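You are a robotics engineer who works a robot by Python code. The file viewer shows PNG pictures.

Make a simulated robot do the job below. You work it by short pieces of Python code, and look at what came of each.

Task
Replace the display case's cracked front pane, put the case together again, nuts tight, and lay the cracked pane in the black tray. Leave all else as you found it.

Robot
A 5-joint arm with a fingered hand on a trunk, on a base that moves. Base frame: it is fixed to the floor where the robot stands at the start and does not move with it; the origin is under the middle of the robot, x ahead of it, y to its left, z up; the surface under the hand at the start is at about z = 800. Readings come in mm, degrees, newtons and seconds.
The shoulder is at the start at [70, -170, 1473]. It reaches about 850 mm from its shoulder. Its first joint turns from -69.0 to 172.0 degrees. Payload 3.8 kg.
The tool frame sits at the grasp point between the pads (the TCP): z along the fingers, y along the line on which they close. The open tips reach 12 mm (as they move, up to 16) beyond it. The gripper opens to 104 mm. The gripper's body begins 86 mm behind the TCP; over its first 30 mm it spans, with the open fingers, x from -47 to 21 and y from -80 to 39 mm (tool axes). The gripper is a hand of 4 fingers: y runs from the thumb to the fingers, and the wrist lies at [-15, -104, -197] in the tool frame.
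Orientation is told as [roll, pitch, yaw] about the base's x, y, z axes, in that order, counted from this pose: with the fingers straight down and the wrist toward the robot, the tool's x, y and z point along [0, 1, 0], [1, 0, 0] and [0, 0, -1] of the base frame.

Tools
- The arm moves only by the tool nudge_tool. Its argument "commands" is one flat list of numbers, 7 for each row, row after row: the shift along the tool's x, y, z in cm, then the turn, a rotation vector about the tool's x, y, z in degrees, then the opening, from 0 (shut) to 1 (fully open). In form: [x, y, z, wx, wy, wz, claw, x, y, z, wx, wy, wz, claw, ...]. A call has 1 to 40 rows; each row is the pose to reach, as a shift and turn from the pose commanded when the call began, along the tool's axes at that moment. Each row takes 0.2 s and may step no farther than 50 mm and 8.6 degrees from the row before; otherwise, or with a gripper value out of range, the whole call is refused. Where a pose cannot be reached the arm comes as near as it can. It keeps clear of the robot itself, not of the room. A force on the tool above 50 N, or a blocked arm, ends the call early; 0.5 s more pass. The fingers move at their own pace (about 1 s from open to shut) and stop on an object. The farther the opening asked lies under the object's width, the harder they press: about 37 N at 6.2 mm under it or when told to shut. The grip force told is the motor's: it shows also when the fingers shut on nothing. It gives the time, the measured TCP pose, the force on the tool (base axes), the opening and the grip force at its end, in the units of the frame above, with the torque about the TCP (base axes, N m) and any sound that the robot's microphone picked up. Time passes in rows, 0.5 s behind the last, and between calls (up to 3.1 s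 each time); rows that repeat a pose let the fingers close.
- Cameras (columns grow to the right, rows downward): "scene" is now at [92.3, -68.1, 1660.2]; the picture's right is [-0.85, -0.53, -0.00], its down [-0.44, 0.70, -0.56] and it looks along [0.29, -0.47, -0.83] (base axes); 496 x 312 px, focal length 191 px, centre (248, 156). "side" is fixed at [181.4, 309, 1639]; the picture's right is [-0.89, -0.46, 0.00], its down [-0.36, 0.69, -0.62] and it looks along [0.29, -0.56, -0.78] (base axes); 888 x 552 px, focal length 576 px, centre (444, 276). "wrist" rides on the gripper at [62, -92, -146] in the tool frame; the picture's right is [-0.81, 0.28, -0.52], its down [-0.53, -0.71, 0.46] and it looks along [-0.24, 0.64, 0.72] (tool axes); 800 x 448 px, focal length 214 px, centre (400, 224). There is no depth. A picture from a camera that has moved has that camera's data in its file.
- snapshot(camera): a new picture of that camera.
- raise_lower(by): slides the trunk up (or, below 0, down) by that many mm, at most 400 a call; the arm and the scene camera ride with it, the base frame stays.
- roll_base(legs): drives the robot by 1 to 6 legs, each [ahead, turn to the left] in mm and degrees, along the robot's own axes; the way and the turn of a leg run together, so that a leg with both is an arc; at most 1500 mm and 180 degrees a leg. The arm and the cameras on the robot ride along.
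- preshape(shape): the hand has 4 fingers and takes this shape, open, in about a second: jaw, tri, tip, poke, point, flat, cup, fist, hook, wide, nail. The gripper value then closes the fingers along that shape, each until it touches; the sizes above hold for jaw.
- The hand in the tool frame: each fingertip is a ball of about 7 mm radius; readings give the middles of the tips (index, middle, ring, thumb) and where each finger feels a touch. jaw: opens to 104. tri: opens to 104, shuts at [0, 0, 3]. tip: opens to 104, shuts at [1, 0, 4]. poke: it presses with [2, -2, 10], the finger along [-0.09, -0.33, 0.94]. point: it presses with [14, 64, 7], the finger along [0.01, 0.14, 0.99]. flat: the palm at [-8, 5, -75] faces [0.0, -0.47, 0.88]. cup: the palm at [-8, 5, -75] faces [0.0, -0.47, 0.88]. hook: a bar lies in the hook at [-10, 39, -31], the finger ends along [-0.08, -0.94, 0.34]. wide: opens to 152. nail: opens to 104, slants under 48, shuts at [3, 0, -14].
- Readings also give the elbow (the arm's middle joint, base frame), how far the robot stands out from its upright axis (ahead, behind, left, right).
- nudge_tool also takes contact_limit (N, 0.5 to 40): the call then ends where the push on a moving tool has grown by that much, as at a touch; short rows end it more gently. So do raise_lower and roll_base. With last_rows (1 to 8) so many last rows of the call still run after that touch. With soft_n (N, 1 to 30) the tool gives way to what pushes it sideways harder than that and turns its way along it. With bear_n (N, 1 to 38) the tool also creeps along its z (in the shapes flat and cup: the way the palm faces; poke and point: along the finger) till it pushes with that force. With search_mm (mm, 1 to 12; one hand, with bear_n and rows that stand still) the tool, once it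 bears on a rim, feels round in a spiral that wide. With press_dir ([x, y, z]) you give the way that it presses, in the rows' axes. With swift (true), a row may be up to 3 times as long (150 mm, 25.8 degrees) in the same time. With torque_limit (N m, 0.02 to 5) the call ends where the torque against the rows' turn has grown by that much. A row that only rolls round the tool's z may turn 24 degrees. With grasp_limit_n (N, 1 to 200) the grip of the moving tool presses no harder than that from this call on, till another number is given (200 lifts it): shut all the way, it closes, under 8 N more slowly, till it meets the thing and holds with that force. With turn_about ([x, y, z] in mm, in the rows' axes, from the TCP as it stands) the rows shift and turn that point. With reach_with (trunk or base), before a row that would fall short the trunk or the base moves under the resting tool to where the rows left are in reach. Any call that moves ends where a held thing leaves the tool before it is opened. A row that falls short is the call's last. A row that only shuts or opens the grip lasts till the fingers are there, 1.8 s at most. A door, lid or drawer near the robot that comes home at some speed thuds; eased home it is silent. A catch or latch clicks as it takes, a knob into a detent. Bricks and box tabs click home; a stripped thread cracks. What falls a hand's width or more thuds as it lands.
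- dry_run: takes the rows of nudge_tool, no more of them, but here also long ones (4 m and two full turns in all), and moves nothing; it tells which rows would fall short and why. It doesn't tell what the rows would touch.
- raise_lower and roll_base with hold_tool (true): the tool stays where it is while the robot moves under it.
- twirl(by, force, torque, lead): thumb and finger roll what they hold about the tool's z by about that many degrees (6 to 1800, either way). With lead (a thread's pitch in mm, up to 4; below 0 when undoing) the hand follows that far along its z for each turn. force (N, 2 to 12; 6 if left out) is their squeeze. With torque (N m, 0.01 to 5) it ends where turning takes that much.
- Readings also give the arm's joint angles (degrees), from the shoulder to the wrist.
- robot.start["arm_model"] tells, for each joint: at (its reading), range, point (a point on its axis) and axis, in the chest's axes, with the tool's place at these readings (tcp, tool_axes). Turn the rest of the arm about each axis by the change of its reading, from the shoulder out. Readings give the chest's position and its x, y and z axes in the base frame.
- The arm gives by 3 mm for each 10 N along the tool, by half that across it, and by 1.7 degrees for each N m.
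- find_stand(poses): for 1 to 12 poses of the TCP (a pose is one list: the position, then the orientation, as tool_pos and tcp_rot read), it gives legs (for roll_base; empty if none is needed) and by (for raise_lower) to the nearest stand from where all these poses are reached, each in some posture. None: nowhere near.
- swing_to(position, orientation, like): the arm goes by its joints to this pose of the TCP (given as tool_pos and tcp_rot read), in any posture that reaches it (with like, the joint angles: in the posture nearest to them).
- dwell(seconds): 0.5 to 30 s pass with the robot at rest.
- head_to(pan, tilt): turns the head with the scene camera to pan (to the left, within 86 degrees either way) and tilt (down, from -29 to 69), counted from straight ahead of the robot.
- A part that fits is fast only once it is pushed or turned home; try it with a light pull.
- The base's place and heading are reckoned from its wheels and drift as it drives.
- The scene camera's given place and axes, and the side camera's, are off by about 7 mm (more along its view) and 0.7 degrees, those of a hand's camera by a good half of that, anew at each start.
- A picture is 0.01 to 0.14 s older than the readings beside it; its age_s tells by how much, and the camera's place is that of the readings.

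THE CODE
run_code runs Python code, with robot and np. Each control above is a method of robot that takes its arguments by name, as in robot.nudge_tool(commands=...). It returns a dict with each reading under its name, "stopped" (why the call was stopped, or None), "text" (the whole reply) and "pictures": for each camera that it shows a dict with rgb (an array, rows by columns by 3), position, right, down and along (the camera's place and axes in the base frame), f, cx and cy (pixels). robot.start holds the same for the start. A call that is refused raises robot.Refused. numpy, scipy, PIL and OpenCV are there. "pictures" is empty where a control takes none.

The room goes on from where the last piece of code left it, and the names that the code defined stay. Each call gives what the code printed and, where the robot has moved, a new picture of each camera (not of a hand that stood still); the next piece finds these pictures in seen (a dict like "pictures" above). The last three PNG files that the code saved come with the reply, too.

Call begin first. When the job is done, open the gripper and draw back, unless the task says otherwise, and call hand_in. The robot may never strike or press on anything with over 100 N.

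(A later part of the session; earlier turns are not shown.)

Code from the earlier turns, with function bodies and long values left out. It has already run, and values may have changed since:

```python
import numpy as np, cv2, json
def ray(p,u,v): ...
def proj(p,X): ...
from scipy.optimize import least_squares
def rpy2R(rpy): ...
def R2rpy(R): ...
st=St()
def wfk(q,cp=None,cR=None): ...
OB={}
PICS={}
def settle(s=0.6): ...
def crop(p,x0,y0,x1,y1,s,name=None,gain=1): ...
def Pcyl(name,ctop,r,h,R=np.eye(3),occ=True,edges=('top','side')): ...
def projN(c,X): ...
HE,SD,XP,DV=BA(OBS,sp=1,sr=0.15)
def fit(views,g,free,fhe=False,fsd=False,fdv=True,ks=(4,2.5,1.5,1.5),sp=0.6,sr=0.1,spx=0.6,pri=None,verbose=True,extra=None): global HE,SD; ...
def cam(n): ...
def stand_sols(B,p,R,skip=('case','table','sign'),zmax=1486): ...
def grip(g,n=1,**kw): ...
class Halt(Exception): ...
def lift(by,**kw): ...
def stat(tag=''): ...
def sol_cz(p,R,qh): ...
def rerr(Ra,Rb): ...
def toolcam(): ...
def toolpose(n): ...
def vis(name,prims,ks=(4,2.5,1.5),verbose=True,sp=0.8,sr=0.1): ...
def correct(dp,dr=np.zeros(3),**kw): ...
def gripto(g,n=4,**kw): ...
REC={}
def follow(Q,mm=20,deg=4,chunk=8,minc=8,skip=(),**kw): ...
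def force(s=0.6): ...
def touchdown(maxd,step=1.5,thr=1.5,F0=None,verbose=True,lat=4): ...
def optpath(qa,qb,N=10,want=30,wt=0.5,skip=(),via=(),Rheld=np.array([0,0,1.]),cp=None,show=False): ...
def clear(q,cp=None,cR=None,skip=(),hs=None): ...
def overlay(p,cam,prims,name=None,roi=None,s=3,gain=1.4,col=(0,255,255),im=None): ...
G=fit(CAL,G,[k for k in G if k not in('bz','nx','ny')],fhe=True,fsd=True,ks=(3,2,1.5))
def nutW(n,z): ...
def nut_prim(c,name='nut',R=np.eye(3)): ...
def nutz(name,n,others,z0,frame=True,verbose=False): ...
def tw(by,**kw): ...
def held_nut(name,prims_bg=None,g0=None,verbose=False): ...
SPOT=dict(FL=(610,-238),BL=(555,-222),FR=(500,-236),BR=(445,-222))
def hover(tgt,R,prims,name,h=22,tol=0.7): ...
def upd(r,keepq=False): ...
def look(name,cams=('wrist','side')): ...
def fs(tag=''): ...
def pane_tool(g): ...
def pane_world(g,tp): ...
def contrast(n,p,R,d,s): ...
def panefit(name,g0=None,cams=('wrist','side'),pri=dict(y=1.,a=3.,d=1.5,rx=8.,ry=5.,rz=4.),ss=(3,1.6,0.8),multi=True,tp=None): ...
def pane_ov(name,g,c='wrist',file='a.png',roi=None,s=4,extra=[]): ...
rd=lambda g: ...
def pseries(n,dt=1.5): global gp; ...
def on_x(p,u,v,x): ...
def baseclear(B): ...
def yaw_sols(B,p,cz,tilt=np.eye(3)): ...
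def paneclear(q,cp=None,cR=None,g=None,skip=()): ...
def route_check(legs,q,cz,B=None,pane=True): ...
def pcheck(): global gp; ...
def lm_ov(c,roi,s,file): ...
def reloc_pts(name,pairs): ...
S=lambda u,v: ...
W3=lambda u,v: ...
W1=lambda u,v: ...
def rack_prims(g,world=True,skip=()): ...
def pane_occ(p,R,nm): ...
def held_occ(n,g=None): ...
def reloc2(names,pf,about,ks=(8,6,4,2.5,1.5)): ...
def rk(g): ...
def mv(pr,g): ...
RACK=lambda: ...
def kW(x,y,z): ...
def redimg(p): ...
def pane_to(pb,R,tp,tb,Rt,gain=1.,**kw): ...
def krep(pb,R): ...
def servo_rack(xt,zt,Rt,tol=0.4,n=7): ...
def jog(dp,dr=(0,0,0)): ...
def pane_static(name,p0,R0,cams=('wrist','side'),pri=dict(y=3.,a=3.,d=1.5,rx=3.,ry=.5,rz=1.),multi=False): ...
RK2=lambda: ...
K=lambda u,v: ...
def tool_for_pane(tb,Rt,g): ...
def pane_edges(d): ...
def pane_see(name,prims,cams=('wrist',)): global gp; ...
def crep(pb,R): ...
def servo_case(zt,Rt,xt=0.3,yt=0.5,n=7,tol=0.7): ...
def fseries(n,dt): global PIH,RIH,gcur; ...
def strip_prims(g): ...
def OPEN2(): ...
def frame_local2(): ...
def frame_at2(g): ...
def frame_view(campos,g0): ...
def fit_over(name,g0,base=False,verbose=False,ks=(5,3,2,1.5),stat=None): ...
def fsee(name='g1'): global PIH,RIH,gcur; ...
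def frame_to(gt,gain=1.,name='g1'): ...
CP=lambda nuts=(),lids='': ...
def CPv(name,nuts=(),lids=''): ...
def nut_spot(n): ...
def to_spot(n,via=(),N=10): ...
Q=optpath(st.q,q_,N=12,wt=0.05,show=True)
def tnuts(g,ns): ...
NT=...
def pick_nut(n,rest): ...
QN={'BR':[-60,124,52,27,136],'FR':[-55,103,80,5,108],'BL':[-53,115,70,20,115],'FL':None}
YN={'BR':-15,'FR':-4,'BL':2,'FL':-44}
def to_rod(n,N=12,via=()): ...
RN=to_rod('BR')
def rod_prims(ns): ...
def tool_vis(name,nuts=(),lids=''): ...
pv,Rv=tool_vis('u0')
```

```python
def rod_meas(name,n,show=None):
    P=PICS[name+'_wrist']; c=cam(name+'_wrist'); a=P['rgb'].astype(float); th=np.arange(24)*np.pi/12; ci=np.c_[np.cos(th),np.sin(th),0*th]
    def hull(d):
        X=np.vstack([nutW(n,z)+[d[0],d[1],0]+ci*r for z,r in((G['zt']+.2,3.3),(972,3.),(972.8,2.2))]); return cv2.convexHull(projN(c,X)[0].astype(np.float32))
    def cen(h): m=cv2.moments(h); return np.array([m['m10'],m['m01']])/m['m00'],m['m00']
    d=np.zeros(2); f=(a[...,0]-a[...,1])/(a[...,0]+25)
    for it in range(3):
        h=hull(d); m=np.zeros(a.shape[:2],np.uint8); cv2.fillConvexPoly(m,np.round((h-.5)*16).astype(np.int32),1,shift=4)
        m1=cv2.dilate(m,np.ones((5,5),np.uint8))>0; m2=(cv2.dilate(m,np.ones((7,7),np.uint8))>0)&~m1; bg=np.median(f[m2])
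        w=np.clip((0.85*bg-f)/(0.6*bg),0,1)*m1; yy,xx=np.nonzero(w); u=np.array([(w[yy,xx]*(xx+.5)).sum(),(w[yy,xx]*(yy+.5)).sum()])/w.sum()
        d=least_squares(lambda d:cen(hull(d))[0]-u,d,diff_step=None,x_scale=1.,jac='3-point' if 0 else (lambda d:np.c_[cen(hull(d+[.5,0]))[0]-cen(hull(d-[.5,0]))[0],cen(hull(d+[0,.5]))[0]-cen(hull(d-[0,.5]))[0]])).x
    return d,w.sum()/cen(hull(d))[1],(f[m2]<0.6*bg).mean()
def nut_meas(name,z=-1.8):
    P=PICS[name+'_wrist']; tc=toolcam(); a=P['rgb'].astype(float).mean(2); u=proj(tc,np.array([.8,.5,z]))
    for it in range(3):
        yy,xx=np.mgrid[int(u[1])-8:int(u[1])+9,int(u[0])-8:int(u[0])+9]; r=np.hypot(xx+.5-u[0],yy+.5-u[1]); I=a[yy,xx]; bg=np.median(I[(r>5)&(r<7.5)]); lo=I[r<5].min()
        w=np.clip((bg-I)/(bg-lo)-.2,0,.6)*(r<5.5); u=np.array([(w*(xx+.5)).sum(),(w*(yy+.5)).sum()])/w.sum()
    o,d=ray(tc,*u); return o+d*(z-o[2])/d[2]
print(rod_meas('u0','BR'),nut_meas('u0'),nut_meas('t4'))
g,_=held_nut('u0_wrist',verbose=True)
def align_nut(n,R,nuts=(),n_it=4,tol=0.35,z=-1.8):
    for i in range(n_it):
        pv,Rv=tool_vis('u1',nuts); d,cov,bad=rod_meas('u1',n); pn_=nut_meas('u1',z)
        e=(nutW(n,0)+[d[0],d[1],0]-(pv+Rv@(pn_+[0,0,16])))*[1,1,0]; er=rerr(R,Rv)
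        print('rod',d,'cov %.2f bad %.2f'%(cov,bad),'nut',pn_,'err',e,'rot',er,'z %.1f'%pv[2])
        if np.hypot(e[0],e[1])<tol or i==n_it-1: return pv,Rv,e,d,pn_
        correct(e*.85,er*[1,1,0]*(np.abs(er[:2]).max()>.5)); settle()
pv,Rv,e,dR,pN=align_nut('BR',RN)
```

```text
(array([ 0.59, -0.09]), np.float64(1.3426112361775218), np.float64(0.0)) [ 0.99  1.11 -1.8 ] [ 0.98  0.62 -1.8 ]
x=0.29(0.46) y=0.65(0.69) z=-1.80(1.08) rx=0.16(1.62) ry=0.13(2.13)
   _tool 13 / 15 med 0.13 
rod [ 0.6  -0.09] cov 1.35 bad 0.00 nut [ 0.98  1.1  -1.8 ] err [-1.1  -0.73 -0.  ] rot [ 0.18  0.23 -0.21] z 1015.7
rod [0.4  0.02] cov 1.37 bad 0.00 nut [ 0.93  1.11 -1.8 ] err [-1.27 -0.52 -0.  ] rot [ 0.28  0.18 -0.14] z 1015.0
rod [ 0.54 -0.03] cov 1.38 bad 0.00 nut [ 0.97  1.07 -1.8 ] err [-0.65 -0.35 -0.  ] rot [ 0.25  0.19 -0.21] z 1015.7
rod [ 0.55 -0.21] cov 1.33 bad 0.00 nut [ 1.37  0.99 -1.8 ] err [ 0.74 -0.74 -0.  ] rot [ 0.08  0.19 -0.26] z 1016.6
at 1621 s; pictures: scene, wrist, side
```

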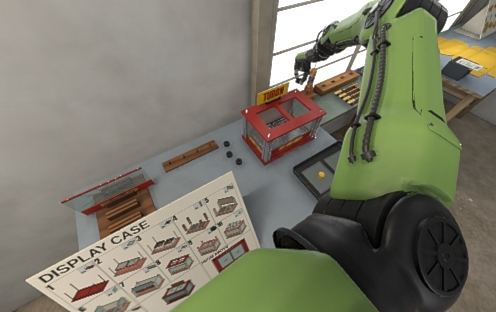

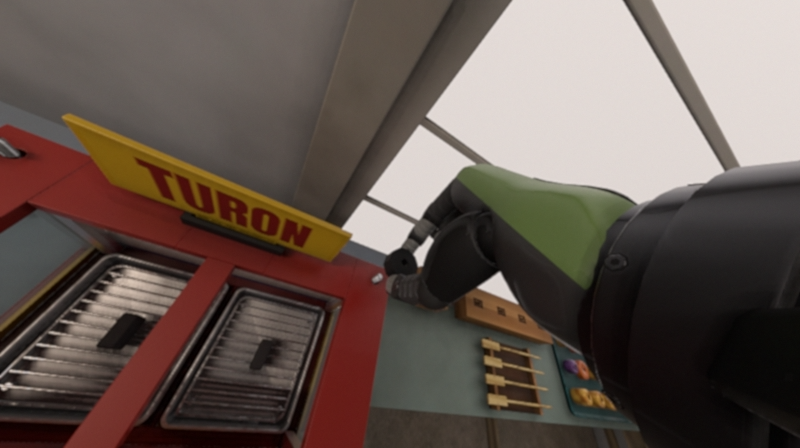

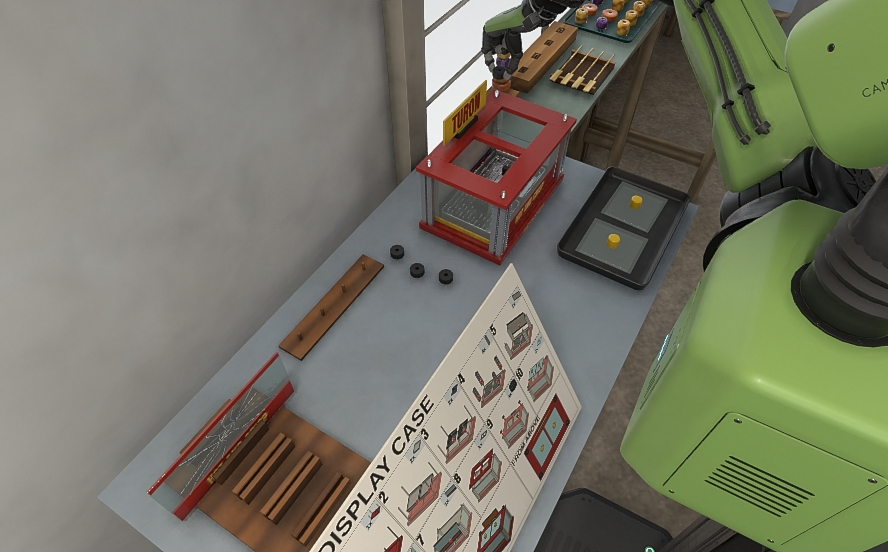

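```python
RODD={'BR':np.array([.55,-.1])}
def nut_err(n,nuts,z=-1.8):
    pv,Rv=tool_vis('u2',nuts); pn_=nut_meas('u2',z); b=pv+Rv@(pn_+[0,0,16]); e=(nutW(n,0)+[*RODD[n],0]-b)*[1,1,0]
    return e,b[2],pv,Rv,pn_
def fine_align(n,nuts,tol=0.45,n_it=8):
    for i in range(n_it):
        e,zb,pv,Rv,pn_=nut_err(n,nuts); print('err',e[:2],'collar z %.1f'%zb,'nut',pn_)
        if np.hypot(e[0],e[1])<tol or i==n_it-1: return e,zb
        jog(e*.8); settle()
lift(-(pv[2]-14.2-976.5)); settle()
e,zb=fine_align('BR',()); F0=force()
lift(-(zb-974.2)); d_,F_=touchdown(13,1.2,1.3,F0,lat=2.5)
e,zb,pv,Rv,pn_=nut_err('BR',()); print(e,zb,pn_,'nut top %.1f'%(zb+16)); fs()
crop(PICS['u2_wrist'],340,215,460,335,8,'a.png',1.8);
```

```text
err [ 0.18 -0.67] collar z 976.1 nut [ 1.35  1.   -1.8 ]
err [ 0.28 -0.32] collar z 975.9 nut [ 1.1   0.97 -1.8 ]
touchdown [(1.2, np.float64(986.9), [0.3, -0.5, -0.1]), (2.4, np.float64(987.1), [0.3, -0.4, 0.3]), (3.6, np.float64(986.7), [0.4, -0.2, 2.1])]
[ 0.71 -0.13 -0.  ] 970.946659587146 [ 1.04  1.22 -1.8 ] nut top 986.9
 t 1628.5 z 986.7 F [0.19, 0.23, 1.89] M [0.03, -0.01, 0.02] w 21.9 gf 7.7 tips [[0.3, 15.9, 3.8], [-8.4, -2.7, -59.3], [-25.5, -4.6, -65.9], [0.4, -19.7, 2.7]] ['touch: [[0.2, 13.0, 3.9], -, -, [-0.2, -13.2, 3.3]]']
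at 1628 s; pictures: scene, wrist, side, a.png
```

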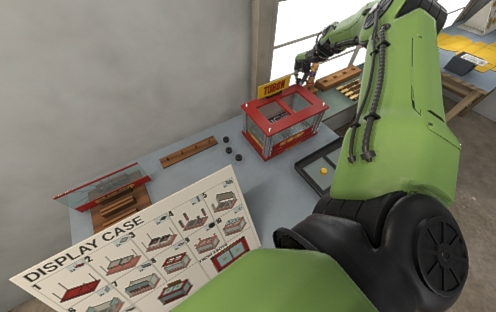

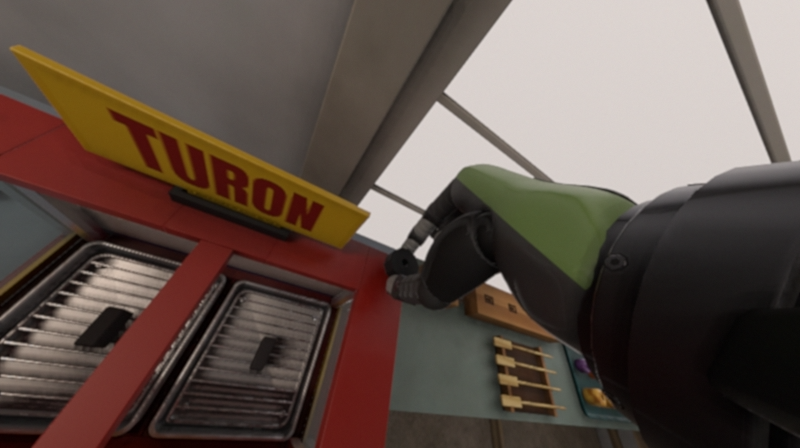

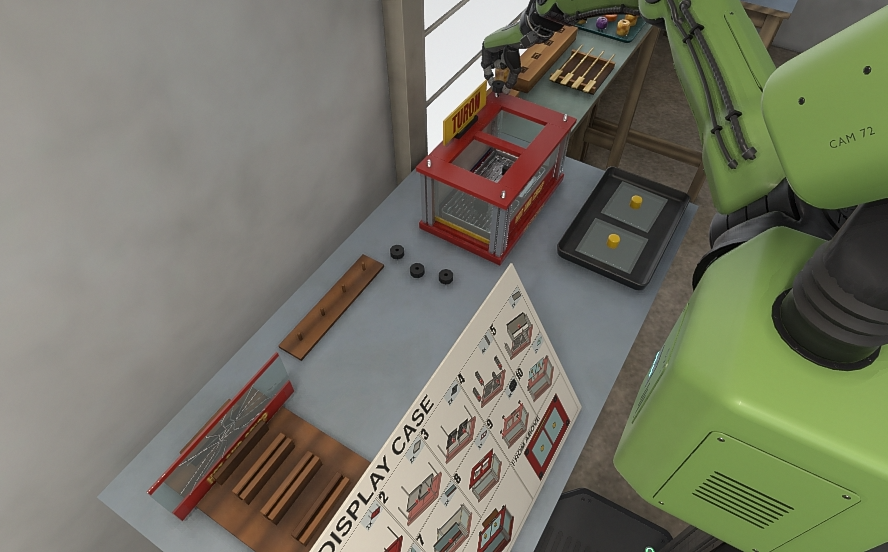

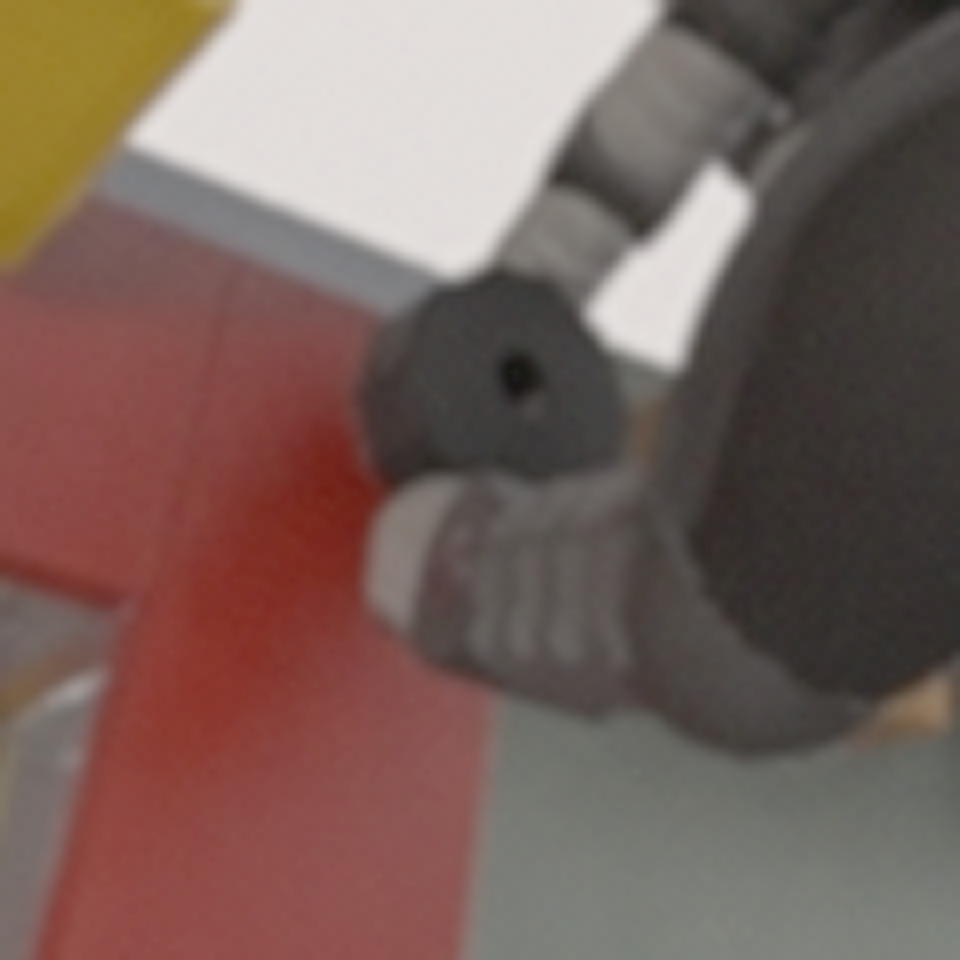

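```python
import inspect
settle(); stat(); fs()
e,zb,pv,Rv,pn_=nut_err('BR',()); print(e,zb,pv,R2rpy(Rv),pn_)
crop(PICS['u2_wrist'],330,200,490,340,6,'a.png',gain=1.6)
P=PICS['u2_side']; u=proj(cam('u2_side'),nutW('BR',975)); print(u)
crop(P,int(u[0])-60,int(u[1])-50,int(u[0])+60,int(u[1])+50,8,'b.png',gain=1.4)
print(st.r['text'])
```

```text
t 1629.0 pos [ 549.1  -628.56  986.7 ] rot [-0.2, -0.2, -16.3] F [0.17, 0.13, 1.9] M [0.01, -0.03, 0.01] w 21.9 gf 8.3 | cmd [ 549.13 -628.89  986.47] [ -0.14  -0.02 -15.  ] dq [ 0.09 -0.13  0.58 -0.69 -0.12] cz 1231.3/1233.0 ['touch: [[0.2, 13.3, 4.0], -, -, [1.1, -13.8, 3.1]]']
 t 1629.0 z 986.7 F [0.17, 0.13, 1.9] M [0.01, -0.03, 0.01] w 21.9 gf 8.3 tips [[0.3, 15.9, 3.8], [-8.4, -2.7, -59.3], [-25.5, -4.6, -65.9], [0.4, -19.7, 2.7]] ['touch: [[0.2, 13.3, 4.0], -, -, [1.1, -13.8, 3.1]]']
[ 0.76 -0.15 -0.  ] 970.9198745724289 [ 549.61 -627.48  985.12] [ -0.21  -0.2  -14.91] [ 1.05  1.21 -1.8 ]
[497.11  90.2 ]
time_s: 1629.0
tool_pos: [533.8, -638.6, 986.7]
tcp_rot: [-0.2, -0.2, -16.3]
contact_force: [0.4, 0.3, 1.9]
mean force: [0.17, 0.13, 1.9]
moment: [0.01, -0.03, 0.01]
width: 21.9
grasp_force: 8.3
shape: tip
fingertips: [[0.3, 15.9, 3.8], [-8.4, -2.7, -59.3], [-25.5, -4.6, -65.9], [0.4, -19.7, 2.7]]
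touch: [[0.2, 13.3, 4.0], -, -, [1.1, -13.8, 3.1]]
joint angles: [-59.8, 125.9, 0.0, 53.4, 0.0, 26.2, 137.3]
elbow: [232.3, -454.6, 1309.1]
trunk travel left (down, up): [-683.0, 257.0]
robot x, y, heading: [-5.7, -0.7, -2.4]
stands out: [611.0, 272.0, 309.0, 662.0]
chest position: [-5.4, -2.0, 1233.0]
chest axes: [[0.999, -0.0439, 0.0002], [0.0439, 0.999, 0.0], [-0.0002, 0.0, 1.0]]
head pan, tilt: [-35.0, 55.0]
at 1629 s; pictures: scene, wrist, side, a.png, b.png
```

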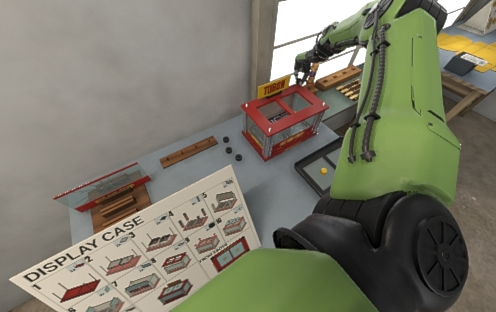

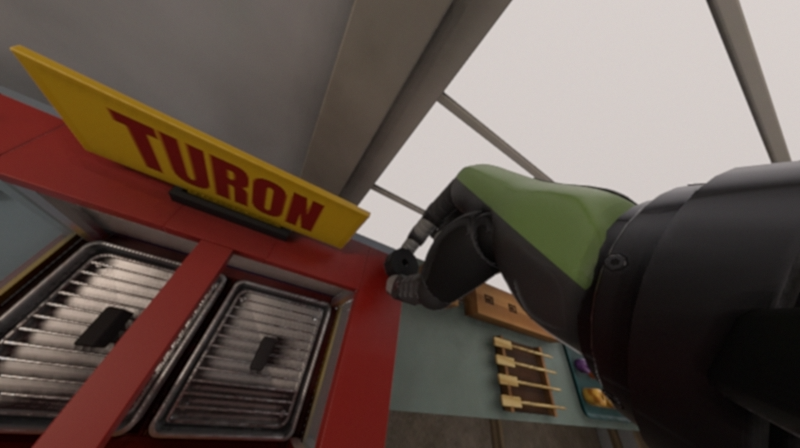

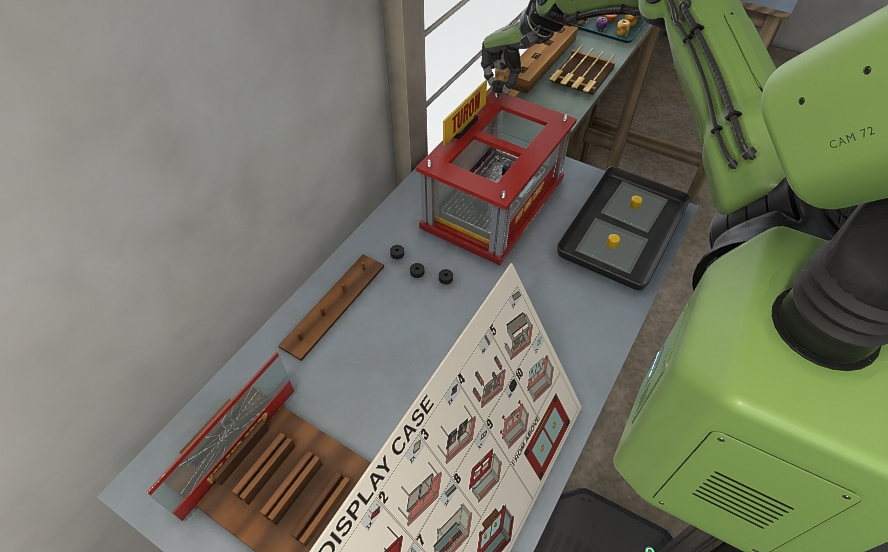

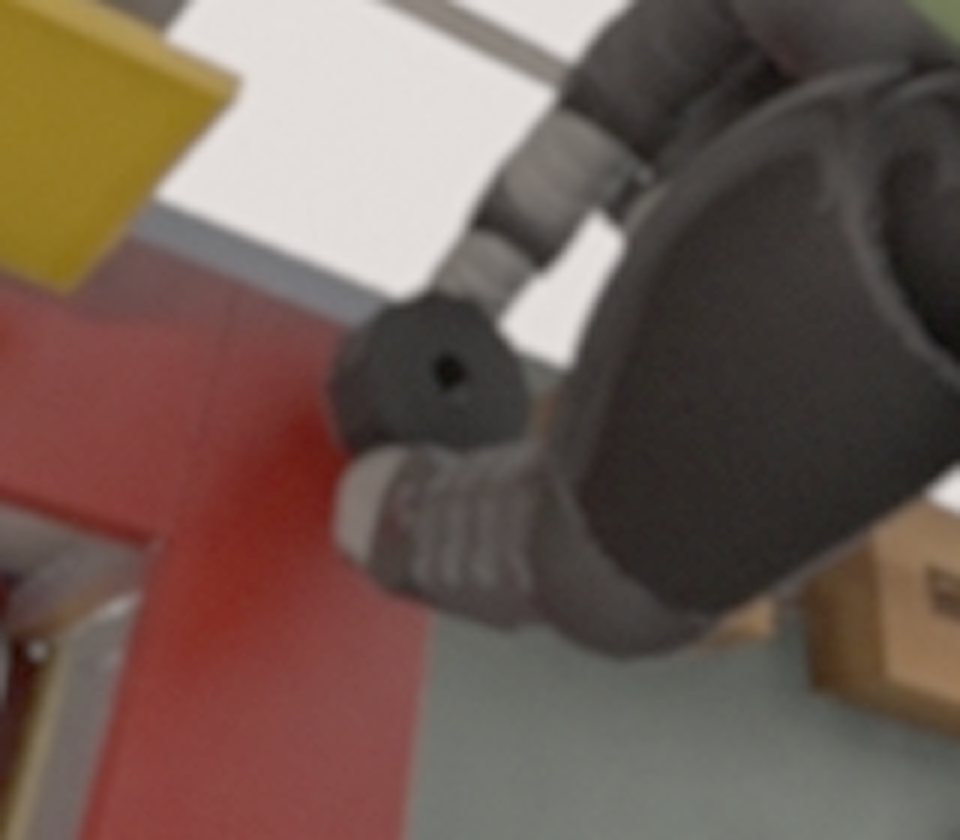

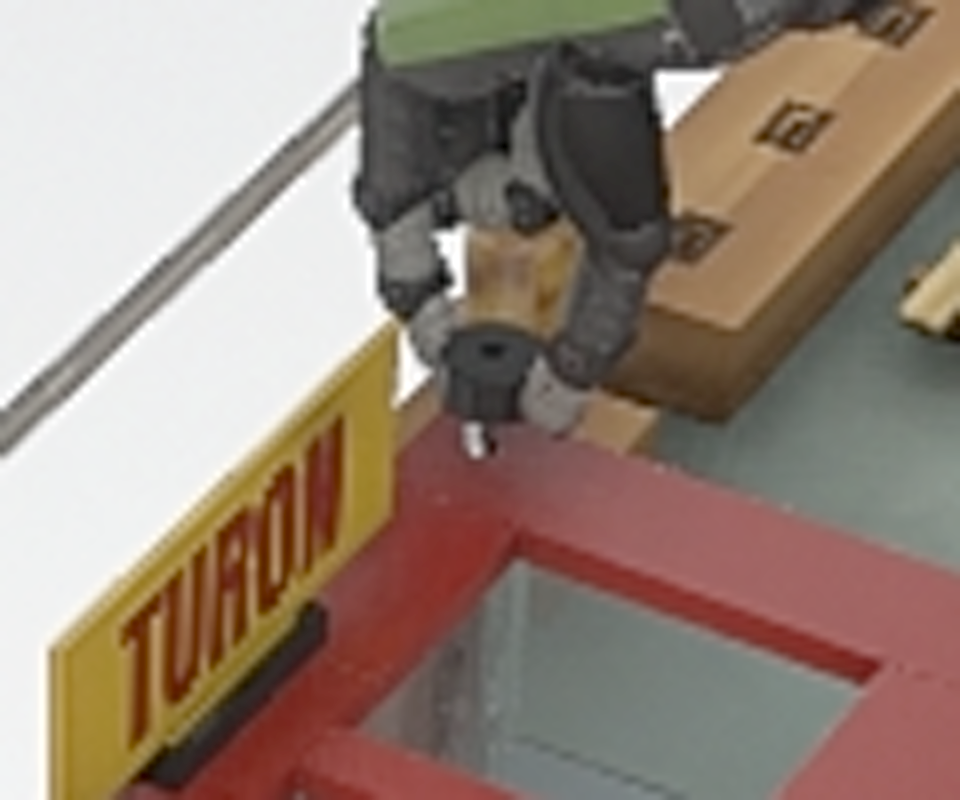

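```python
jog([0.7,-0.1,0]); settle(); fs()
e,zb,pv,Rv,pn_=nut_err('BR',()); print(e,zb,pv,R2rpy(Rv),pn_)
```

```text
t 1630.1 z 986.3 F [-0.55, -0.21, 0.74] M [0.0, 0.0, 0.02] w 21.9 gf 8.5 tips [[0.3, 15.9, 3.8], [-8.4, -2.7, -59.3], [-25.5, -4.6, -65.9], [0.4, -19.7, 2.7]] ['touch: [[-0.4, 12.8, 4.1], -, -, [-0.1, -14.7, 3.3]]']
[ 0.13 -0.23 -0.  ] 971.3502138355741 [ 550.44 -627.37  985.55] [ -0.33  -0.16 -15.01] [ 1.01  1.02 -1.8 ]
at 1630 s; pictures: scene, wrist, side
```

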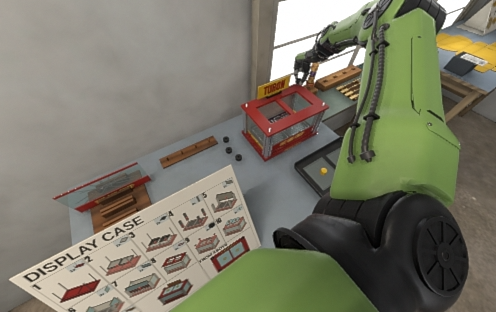

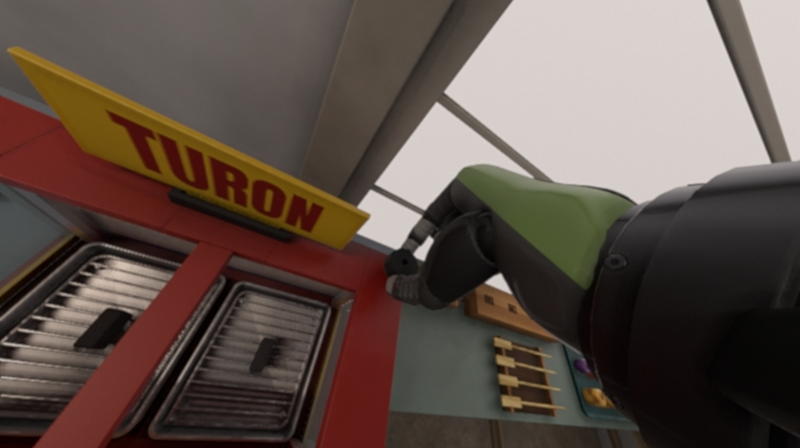

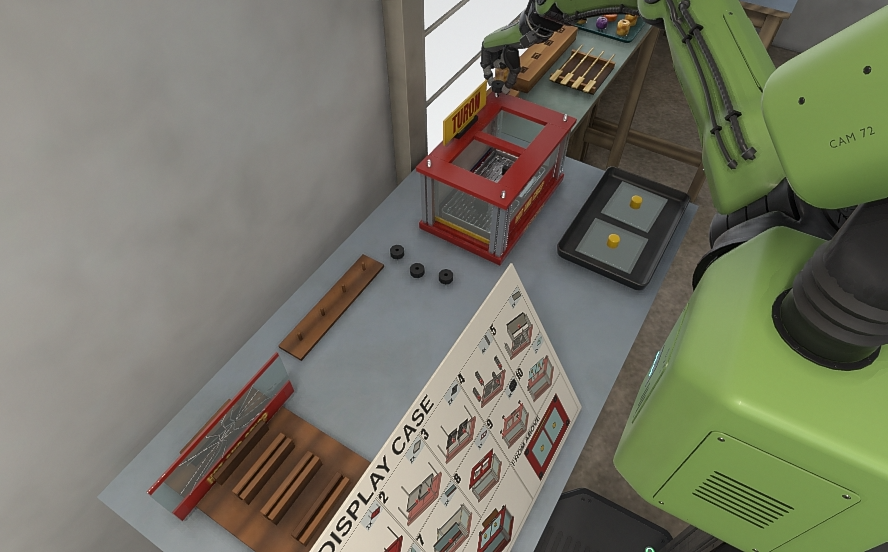

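```python
d,F=touchdown(6,step=0.7,thr=2.5,F0=np.array([0,0,-0.1]),lat=3); fs()
e,zb,pv,Rv,pn_=nut_err('BR',()); print(e,zb,pv,R2rpy(Rv),pn_)
```

```text
touchdown [(0.7, np.float64(986.0), [0.2, -0.1, 1.9]), (1.4, np.float64(985.7), [-0.2, 0.1, 3.8])]
 t 1632.3 z 985.7 F [-0.24, 0.14, 3.72] M [0.03, -0.01, -0.03] w 21.8 gf 7.7 tips [[0.3, 15.9, 3.8], [-8.4, -2.7, -59.3], [-25.5, -4.6, -65.9], [0.4, -19.7, 2.7]] ['touch: [[0.0, 12.9, 3.4], -, -, [-0.2, -13.4, 3.0]]']
[-0.13 -0.01 -0.  ] 970.7244723500819 [ 550.5  -627.41  984.92] [ -0.25  -0.33 -14.9 ] [ 0.87  1.22 -1.8 ]
at 1632 s; pictures: scene, wrist, side
```

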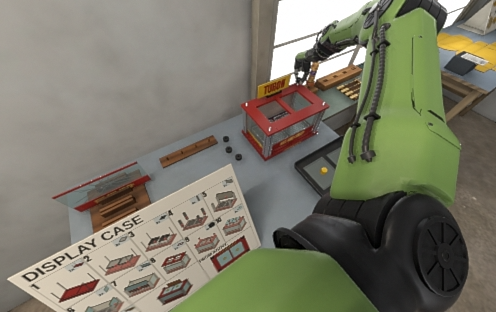

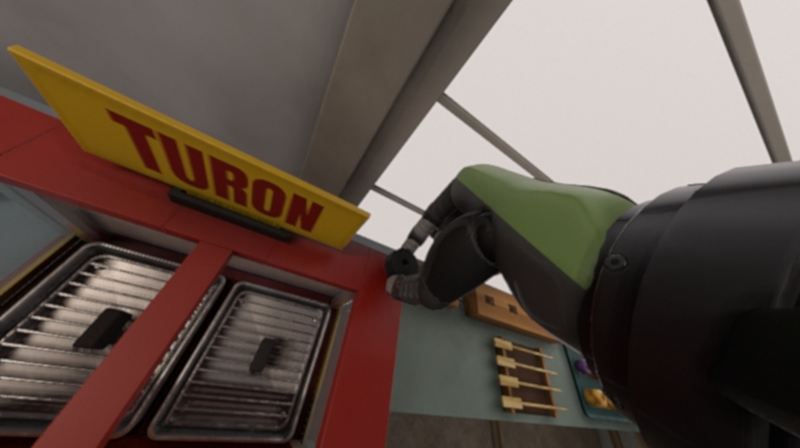

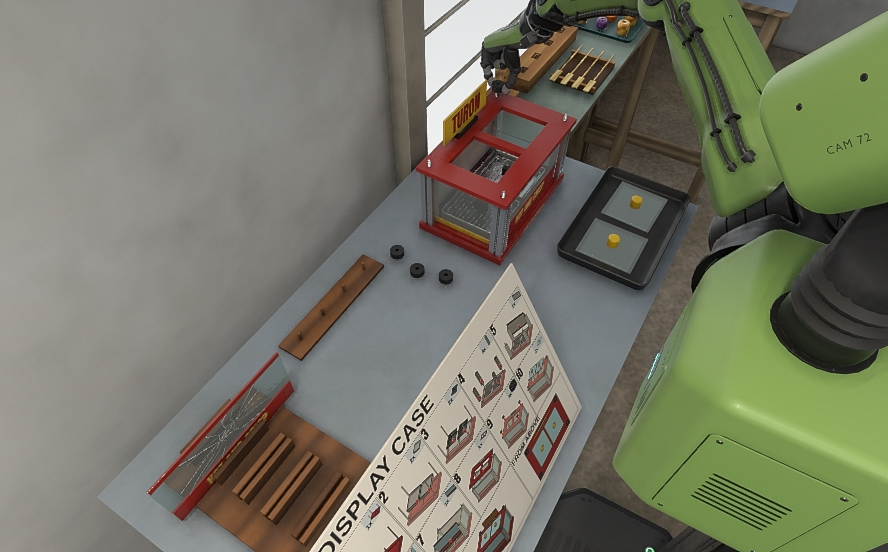

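```python
lift(0.8); print(force(), st.p)
log=[]
def probe(dp):
    jog(dp); F=force(); print(dp,'p',st.p,'F',F,'M',st.r['moment'], st.r['text'].split('touch: ')[1].split('\n')[0]); return F
for dp in ([1,0,0],[-1,0,0],[-1,0,0],[1,0,0],[0,1,0],[0,-1,0],[0,-1,0],[0,1,0]):
    F=probe(dp)
    if np.abs(F).max()>5: break
e,zb,pv,Rv,pn_=nut_err('BR',()); print(e,zb,pv,R2rpy(Rv),pn_)
```

```text
[-0.26  0.67  2.53] [ 549.01 -628.97  985.8 ]
[1, 0, 0] p [ 551.51 -628.61  984.2 ] F [ 0.25 -0.47 -0.26] M [0.02, -0.01, -0.01] [[0.1, 13.2, 4.2], -, -, [0.6, -14.4, 2.4]]
[-1, 0, 0] p [ 551.09 -628.12  984.  ] F [0.73 0.13 0.19] M [-0.04, -0.01, 0.04] [[-0.1, 13.0, 4.0], -, -, [-0.8, -13.5, 3.4]]
[-1, 0, 0] p [ 549.54 -630.06  985.6 ] F [1.9  0.29 0.28] M [0.01, -0.04, 0.02] [[-0.4, 13.3, 4.4], -, -, [0.1, -12.9, 3.1]]
[1, 0, 0] p [ 550.39 -627.84  985.2 ] F [ 1.94 -0.66  0.36] M [-0.03, -0.02, 0.01] [[0.9, 13.1, 3.9], -, -, [-0.3, -12.7, 2.7]]
[0, 1, 0] p [ 551.39 -628.11  983.7 ] F [ 1.19 -1.19  0.29] M [-0.02, 0.0, -0.01] [[-0.9, 13.0, 4.3], -, -, [0.1, -13.4, 2.2]]
[0, -1, 0] p [ 550.92 -629.33  984.4 ] F [ 0.31  0.13 -0.13] M [-0.01, -0.01, -0.02] [[-0.1, 12.6, 3.8], -, -, [-0.1, -13.6, 2.6]]
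[0, -1, 0] p [ 549.81 -628.95  985.  ] F [ 0.08  0.17 -0.13] M [-0.01, 0.02, -0.01] [[-0.1, 13.4, 4.2], -, -, [0.4, -12.9, 2.7]]
[0, 1, 0] p [ 549.81 -628.95  985.  ] F [-0.2   0.11 -0.06] M [0.02, 0.0, -0.01] [[0.1, 12.6, 3.8], -, -, [0.0, -13.9, 3.5]]
[-0.58  0.63 -0.  ] 970.1636911993647 [ 550.99 -628.36  984.36] [ -0.24  -0.2  -14.98] [ 1.16  1.14 -1.8 ]
at 1642 s; pictures: scene, wrist, side
```

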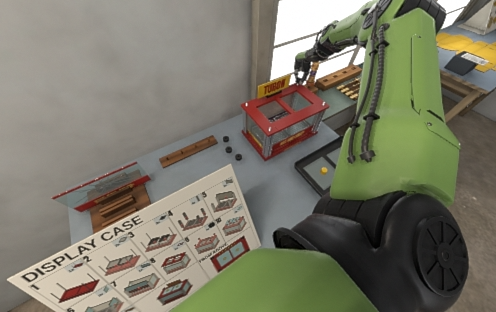

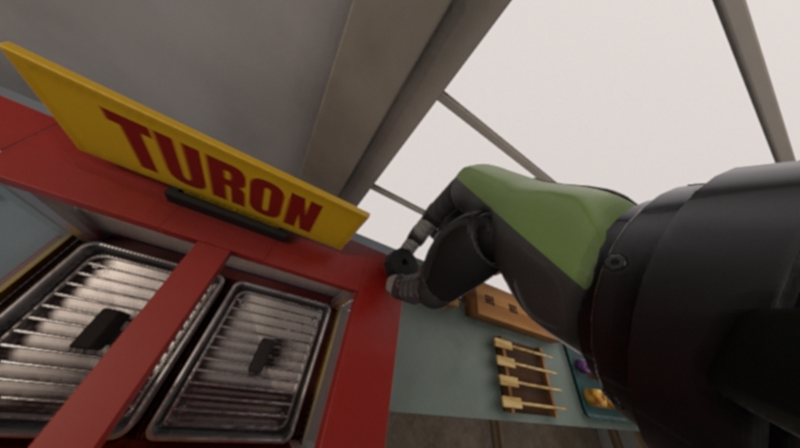

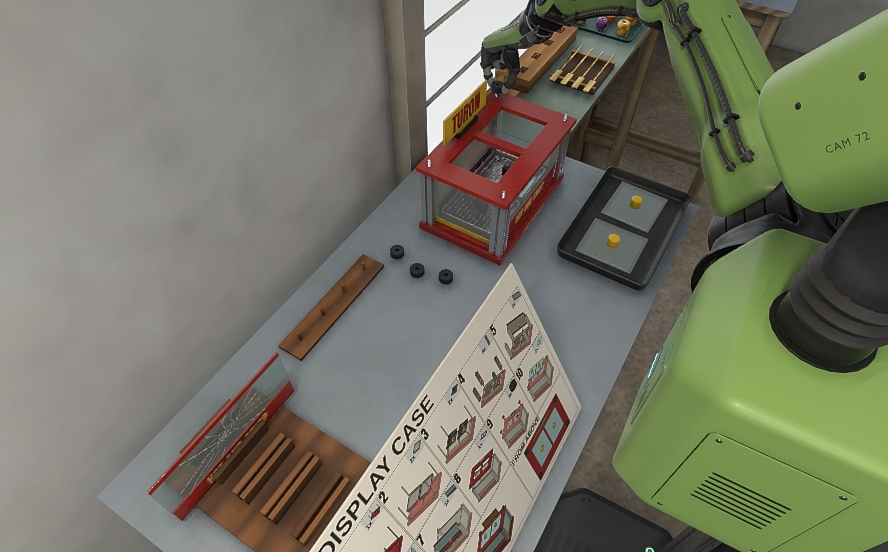

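```python
d,F=touchdown(8,step=0.8,thr=1.8,F0=np.array([0,0,-0.1]),lat=3); fs()
e,zb,pv,Rv,pn_=nut_err('BR',()); print(e,zb,pv,R2rpy(Rv),pn_)
```

```text
touchdown [(0.8, np.float64(984.4), [0.4, 0.2, 0.2]), (1.6, np.float64(983.7), [0.8, -0.5, 0.1]), (2.4, np.float64(983.8), [0.8, -0.5, 0.6]), (3.2, np.float64(981.8), [0.6, -0.3, 0.7]), (4.0, np.float64(980.1), [0.7, -0.2, 0.2]), (4.8, np.float64(980.0), [2.0, -0.9, 0.3]), (5.6, np.float64(977.6), [3.4, -1.4, -0.2])]
 t 1650.1 z 977.6 F [3.4, -1.41, -0.31] M [0.0, -0.01, 0.01] w 17.9 gf 8.3 tips [[-0.3, 17.5, 5.2], [-8.4, -2.7, -59.3], [-25.5, -4.6, -65.9], [0.3, -19.0, 3.1]] ['touch: [[0.0, 13.6, 4.0], -, -, [0.4, -12.3, 3.7]]']
[-1.29 -0.25 -0.  ] 963.827151935222 [ 551.4  -627.48  978.03] [ -0.27  -0.11 -14.95] [ 1.24  1.45 -1.8 ]
at 1650 s; pictures: scene, wrist, side
```

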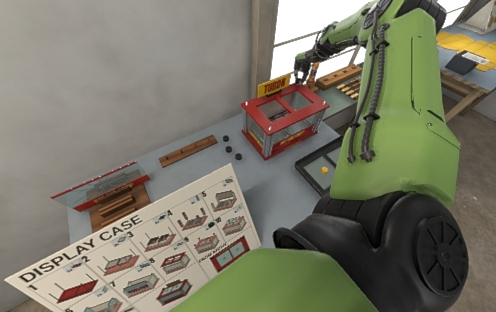

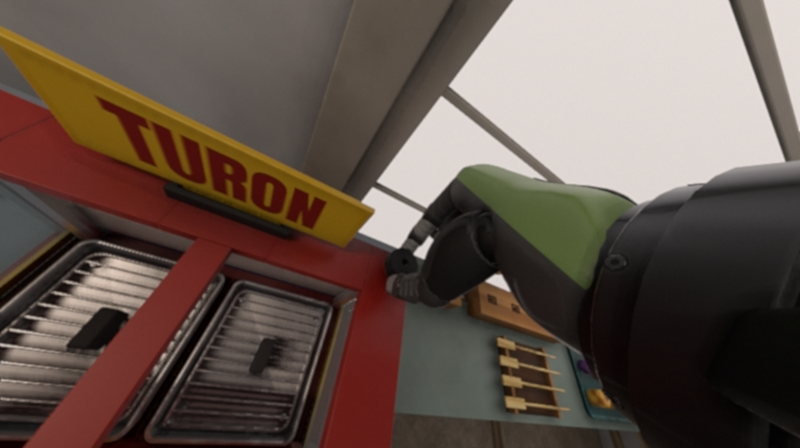

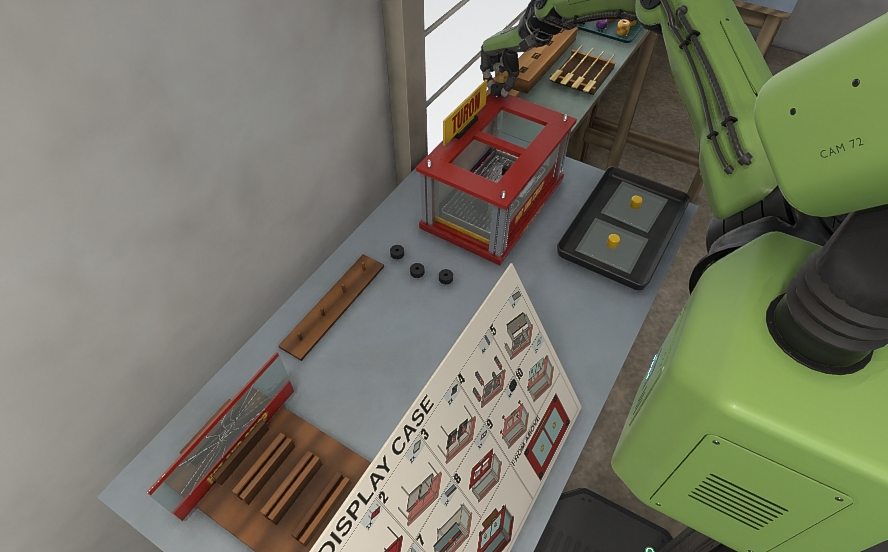

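```python
F=probe([0.8,-0.3,0]); fs()
z,(pv,Rv)=nutz('n1','BR',(),980); print(z,pv,R2rpy(Rv))
e,zb,pv,Rv,pn_=nut_err('BR',()); print(e,zb,pv,R2rpy(Rv),pn_)
crop(PICS['u2_wrist'],330,200,490,340,6,'a.png',gain=1.6)
P=PICS['u2_side']; u=proj(cam('u2_side'),nutW('BR',975)); print(u)
crop(P,int(u[0])-60,int(u[1])-50,int(u[0])+60,int(u[1])+50,8,'b.png',gain=1.4)
```

```text
[0.8, -0.3, 0] p [ 551.4  -628.31  977.8 ] F [ 1.7  -0.23 -0.9 ] M [0.03, 0.0, 0.0] [[-0.2, 12.1, 3.8], -, -, [0.5, -12.8, 2.3]]
 t 1651.0 z 977.8 F [1.7, -0.23, -0.9] M [0.03, 0.0, 0.0] w 17.9 gf 7.7 tips [[0.1, 17.8, 4.1], [-8.4, -2.7, -59.3], [-25.5, -4.6, -65.9], [0.3, -19.0, 3.1]] ['touch: [[-0.2, 12.1, 3.8], -, -, [0.5, -12.8, 2.3]]']
981.9823463587454 [ 551.94 -628.52  978.27] [ -0.34  -0.06 -15.03]
[-1.23 -0.44 -0.  ] 963.9836522963623 [ 551.59 -627.62  978.19] [ -0.34  -0.05 -15.  ] [ 1.51  1.14 -1.8 ]
[497.11  90.2 ]
at 1651 s; pictures: scene, wrist, side, a.png, b.png
```

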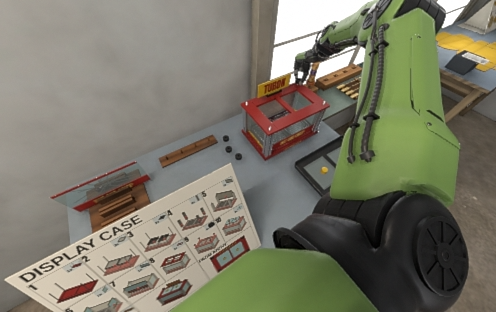

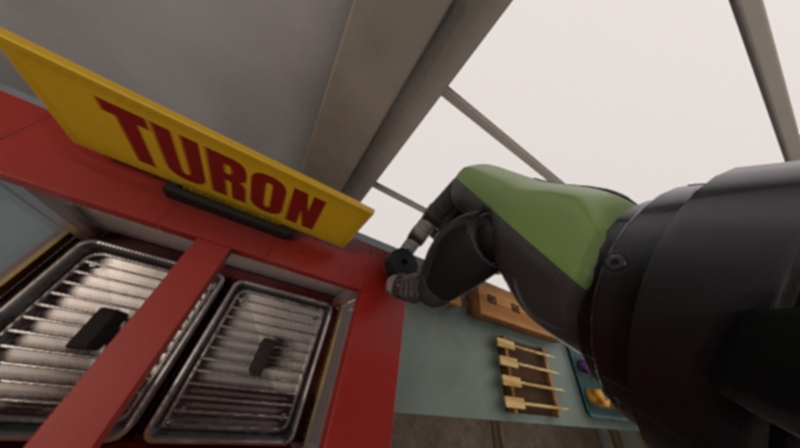

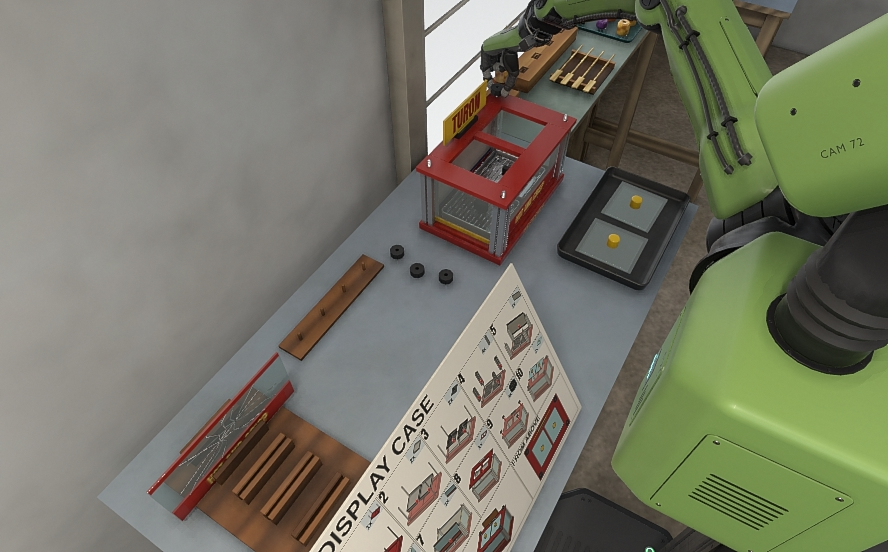

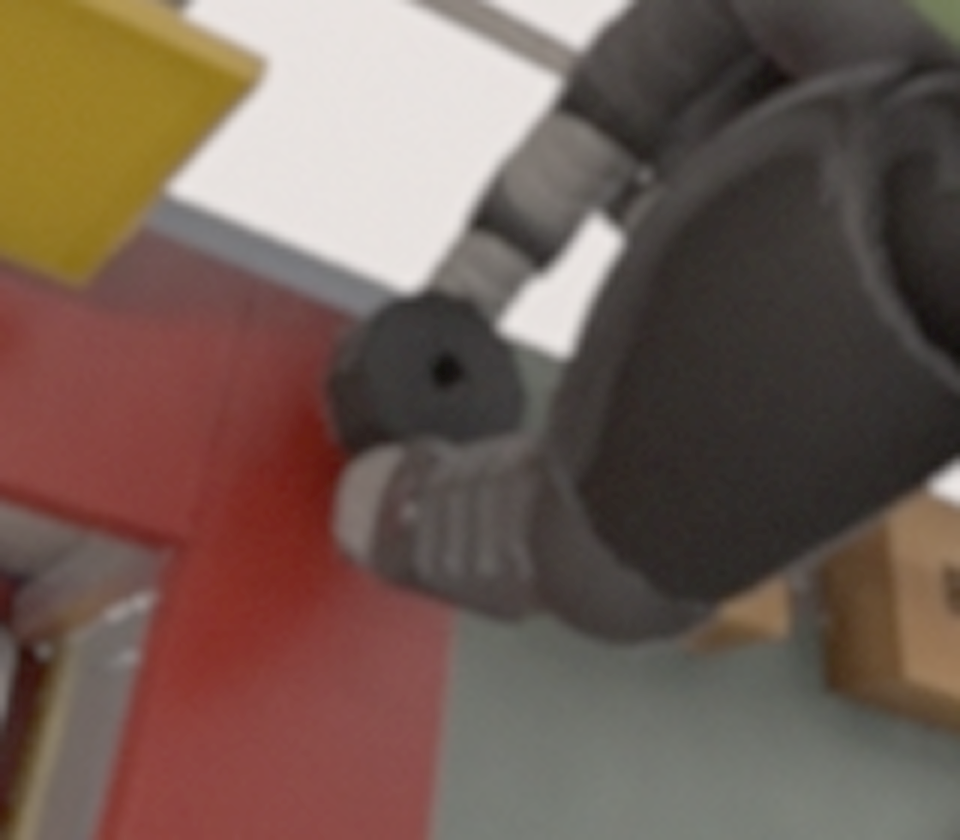

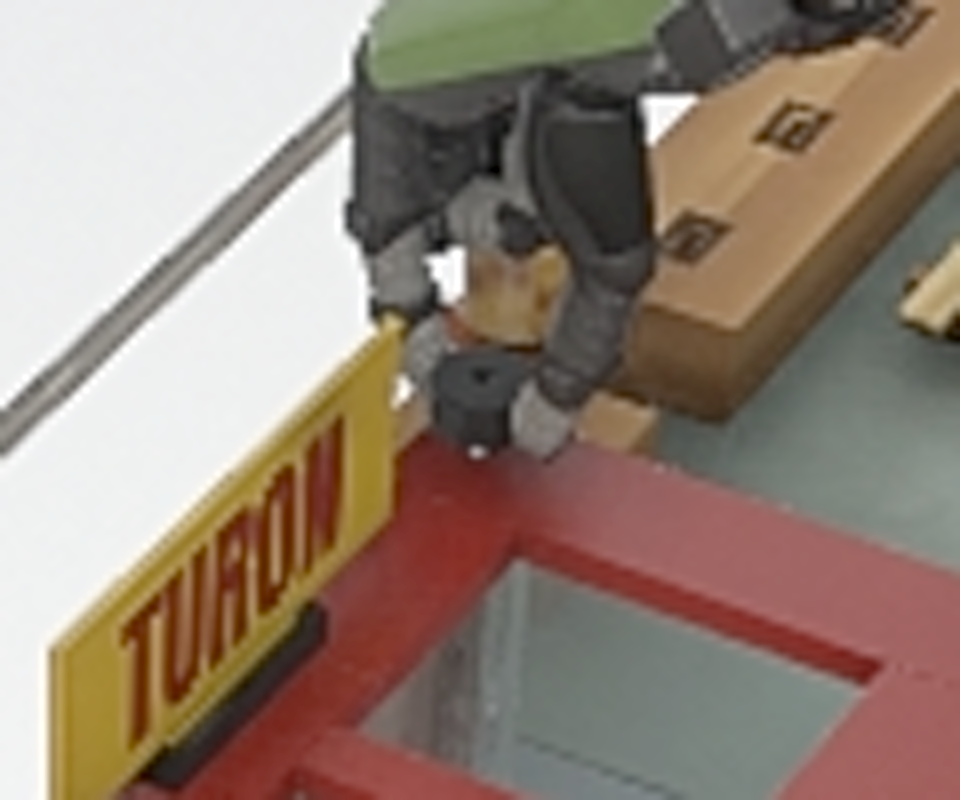

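```python
r=tw(200,force=8); print(force()); fs()
z,(pv,Rv)=nutz('n1','BR',(),980); print(z,pv,R2rpy(Rv))
pn_=nut_meas('n1'); print(pn_)
crop(PICS['n1_wrist'],330,200,490,340,6,'a.png',gain=1.6)
P=PICS['n1_side']; u=proj(cam('n1_side'),nutW('BR',975))
crop(P,int(u[0])-60,int(u[1])-50,int(u[0])+60,int(u[1])+50,8,'b.png',gain=1.4)
```

```text
twirl 200 {'force': 8} | contact_force: [-0.6, 0.7, 0.8] | width: 23.0 | grasp_force: 0.0 | fingers rolled: 205.0 | strokes: 6 | pos [ 550.12 -629.44  979.9 ] [-0.4, -0.1, -16.4]
[-0.08 -0.05 -0.02]
 t 1664.4 z 979.8 F [-0.08, -0.05, -0.02] M [0.04, 0.0, 0.02] w 31.8 gf 0.1 tips [[0.2, 22.0, 4.2], [-8.0, -3.9, -47.5], [-25.3, -6.9, -55.4], [-0.1, -23.5, 4.0]] []
981.4399674822948 [ 551.94 -628.63  978.79] [ -0.4   -0.1  -15.07]
[ 1.85  0.18 -1.8 ]
at 1664 s; pictures: scene, wrist, side, a.png, b.png
```

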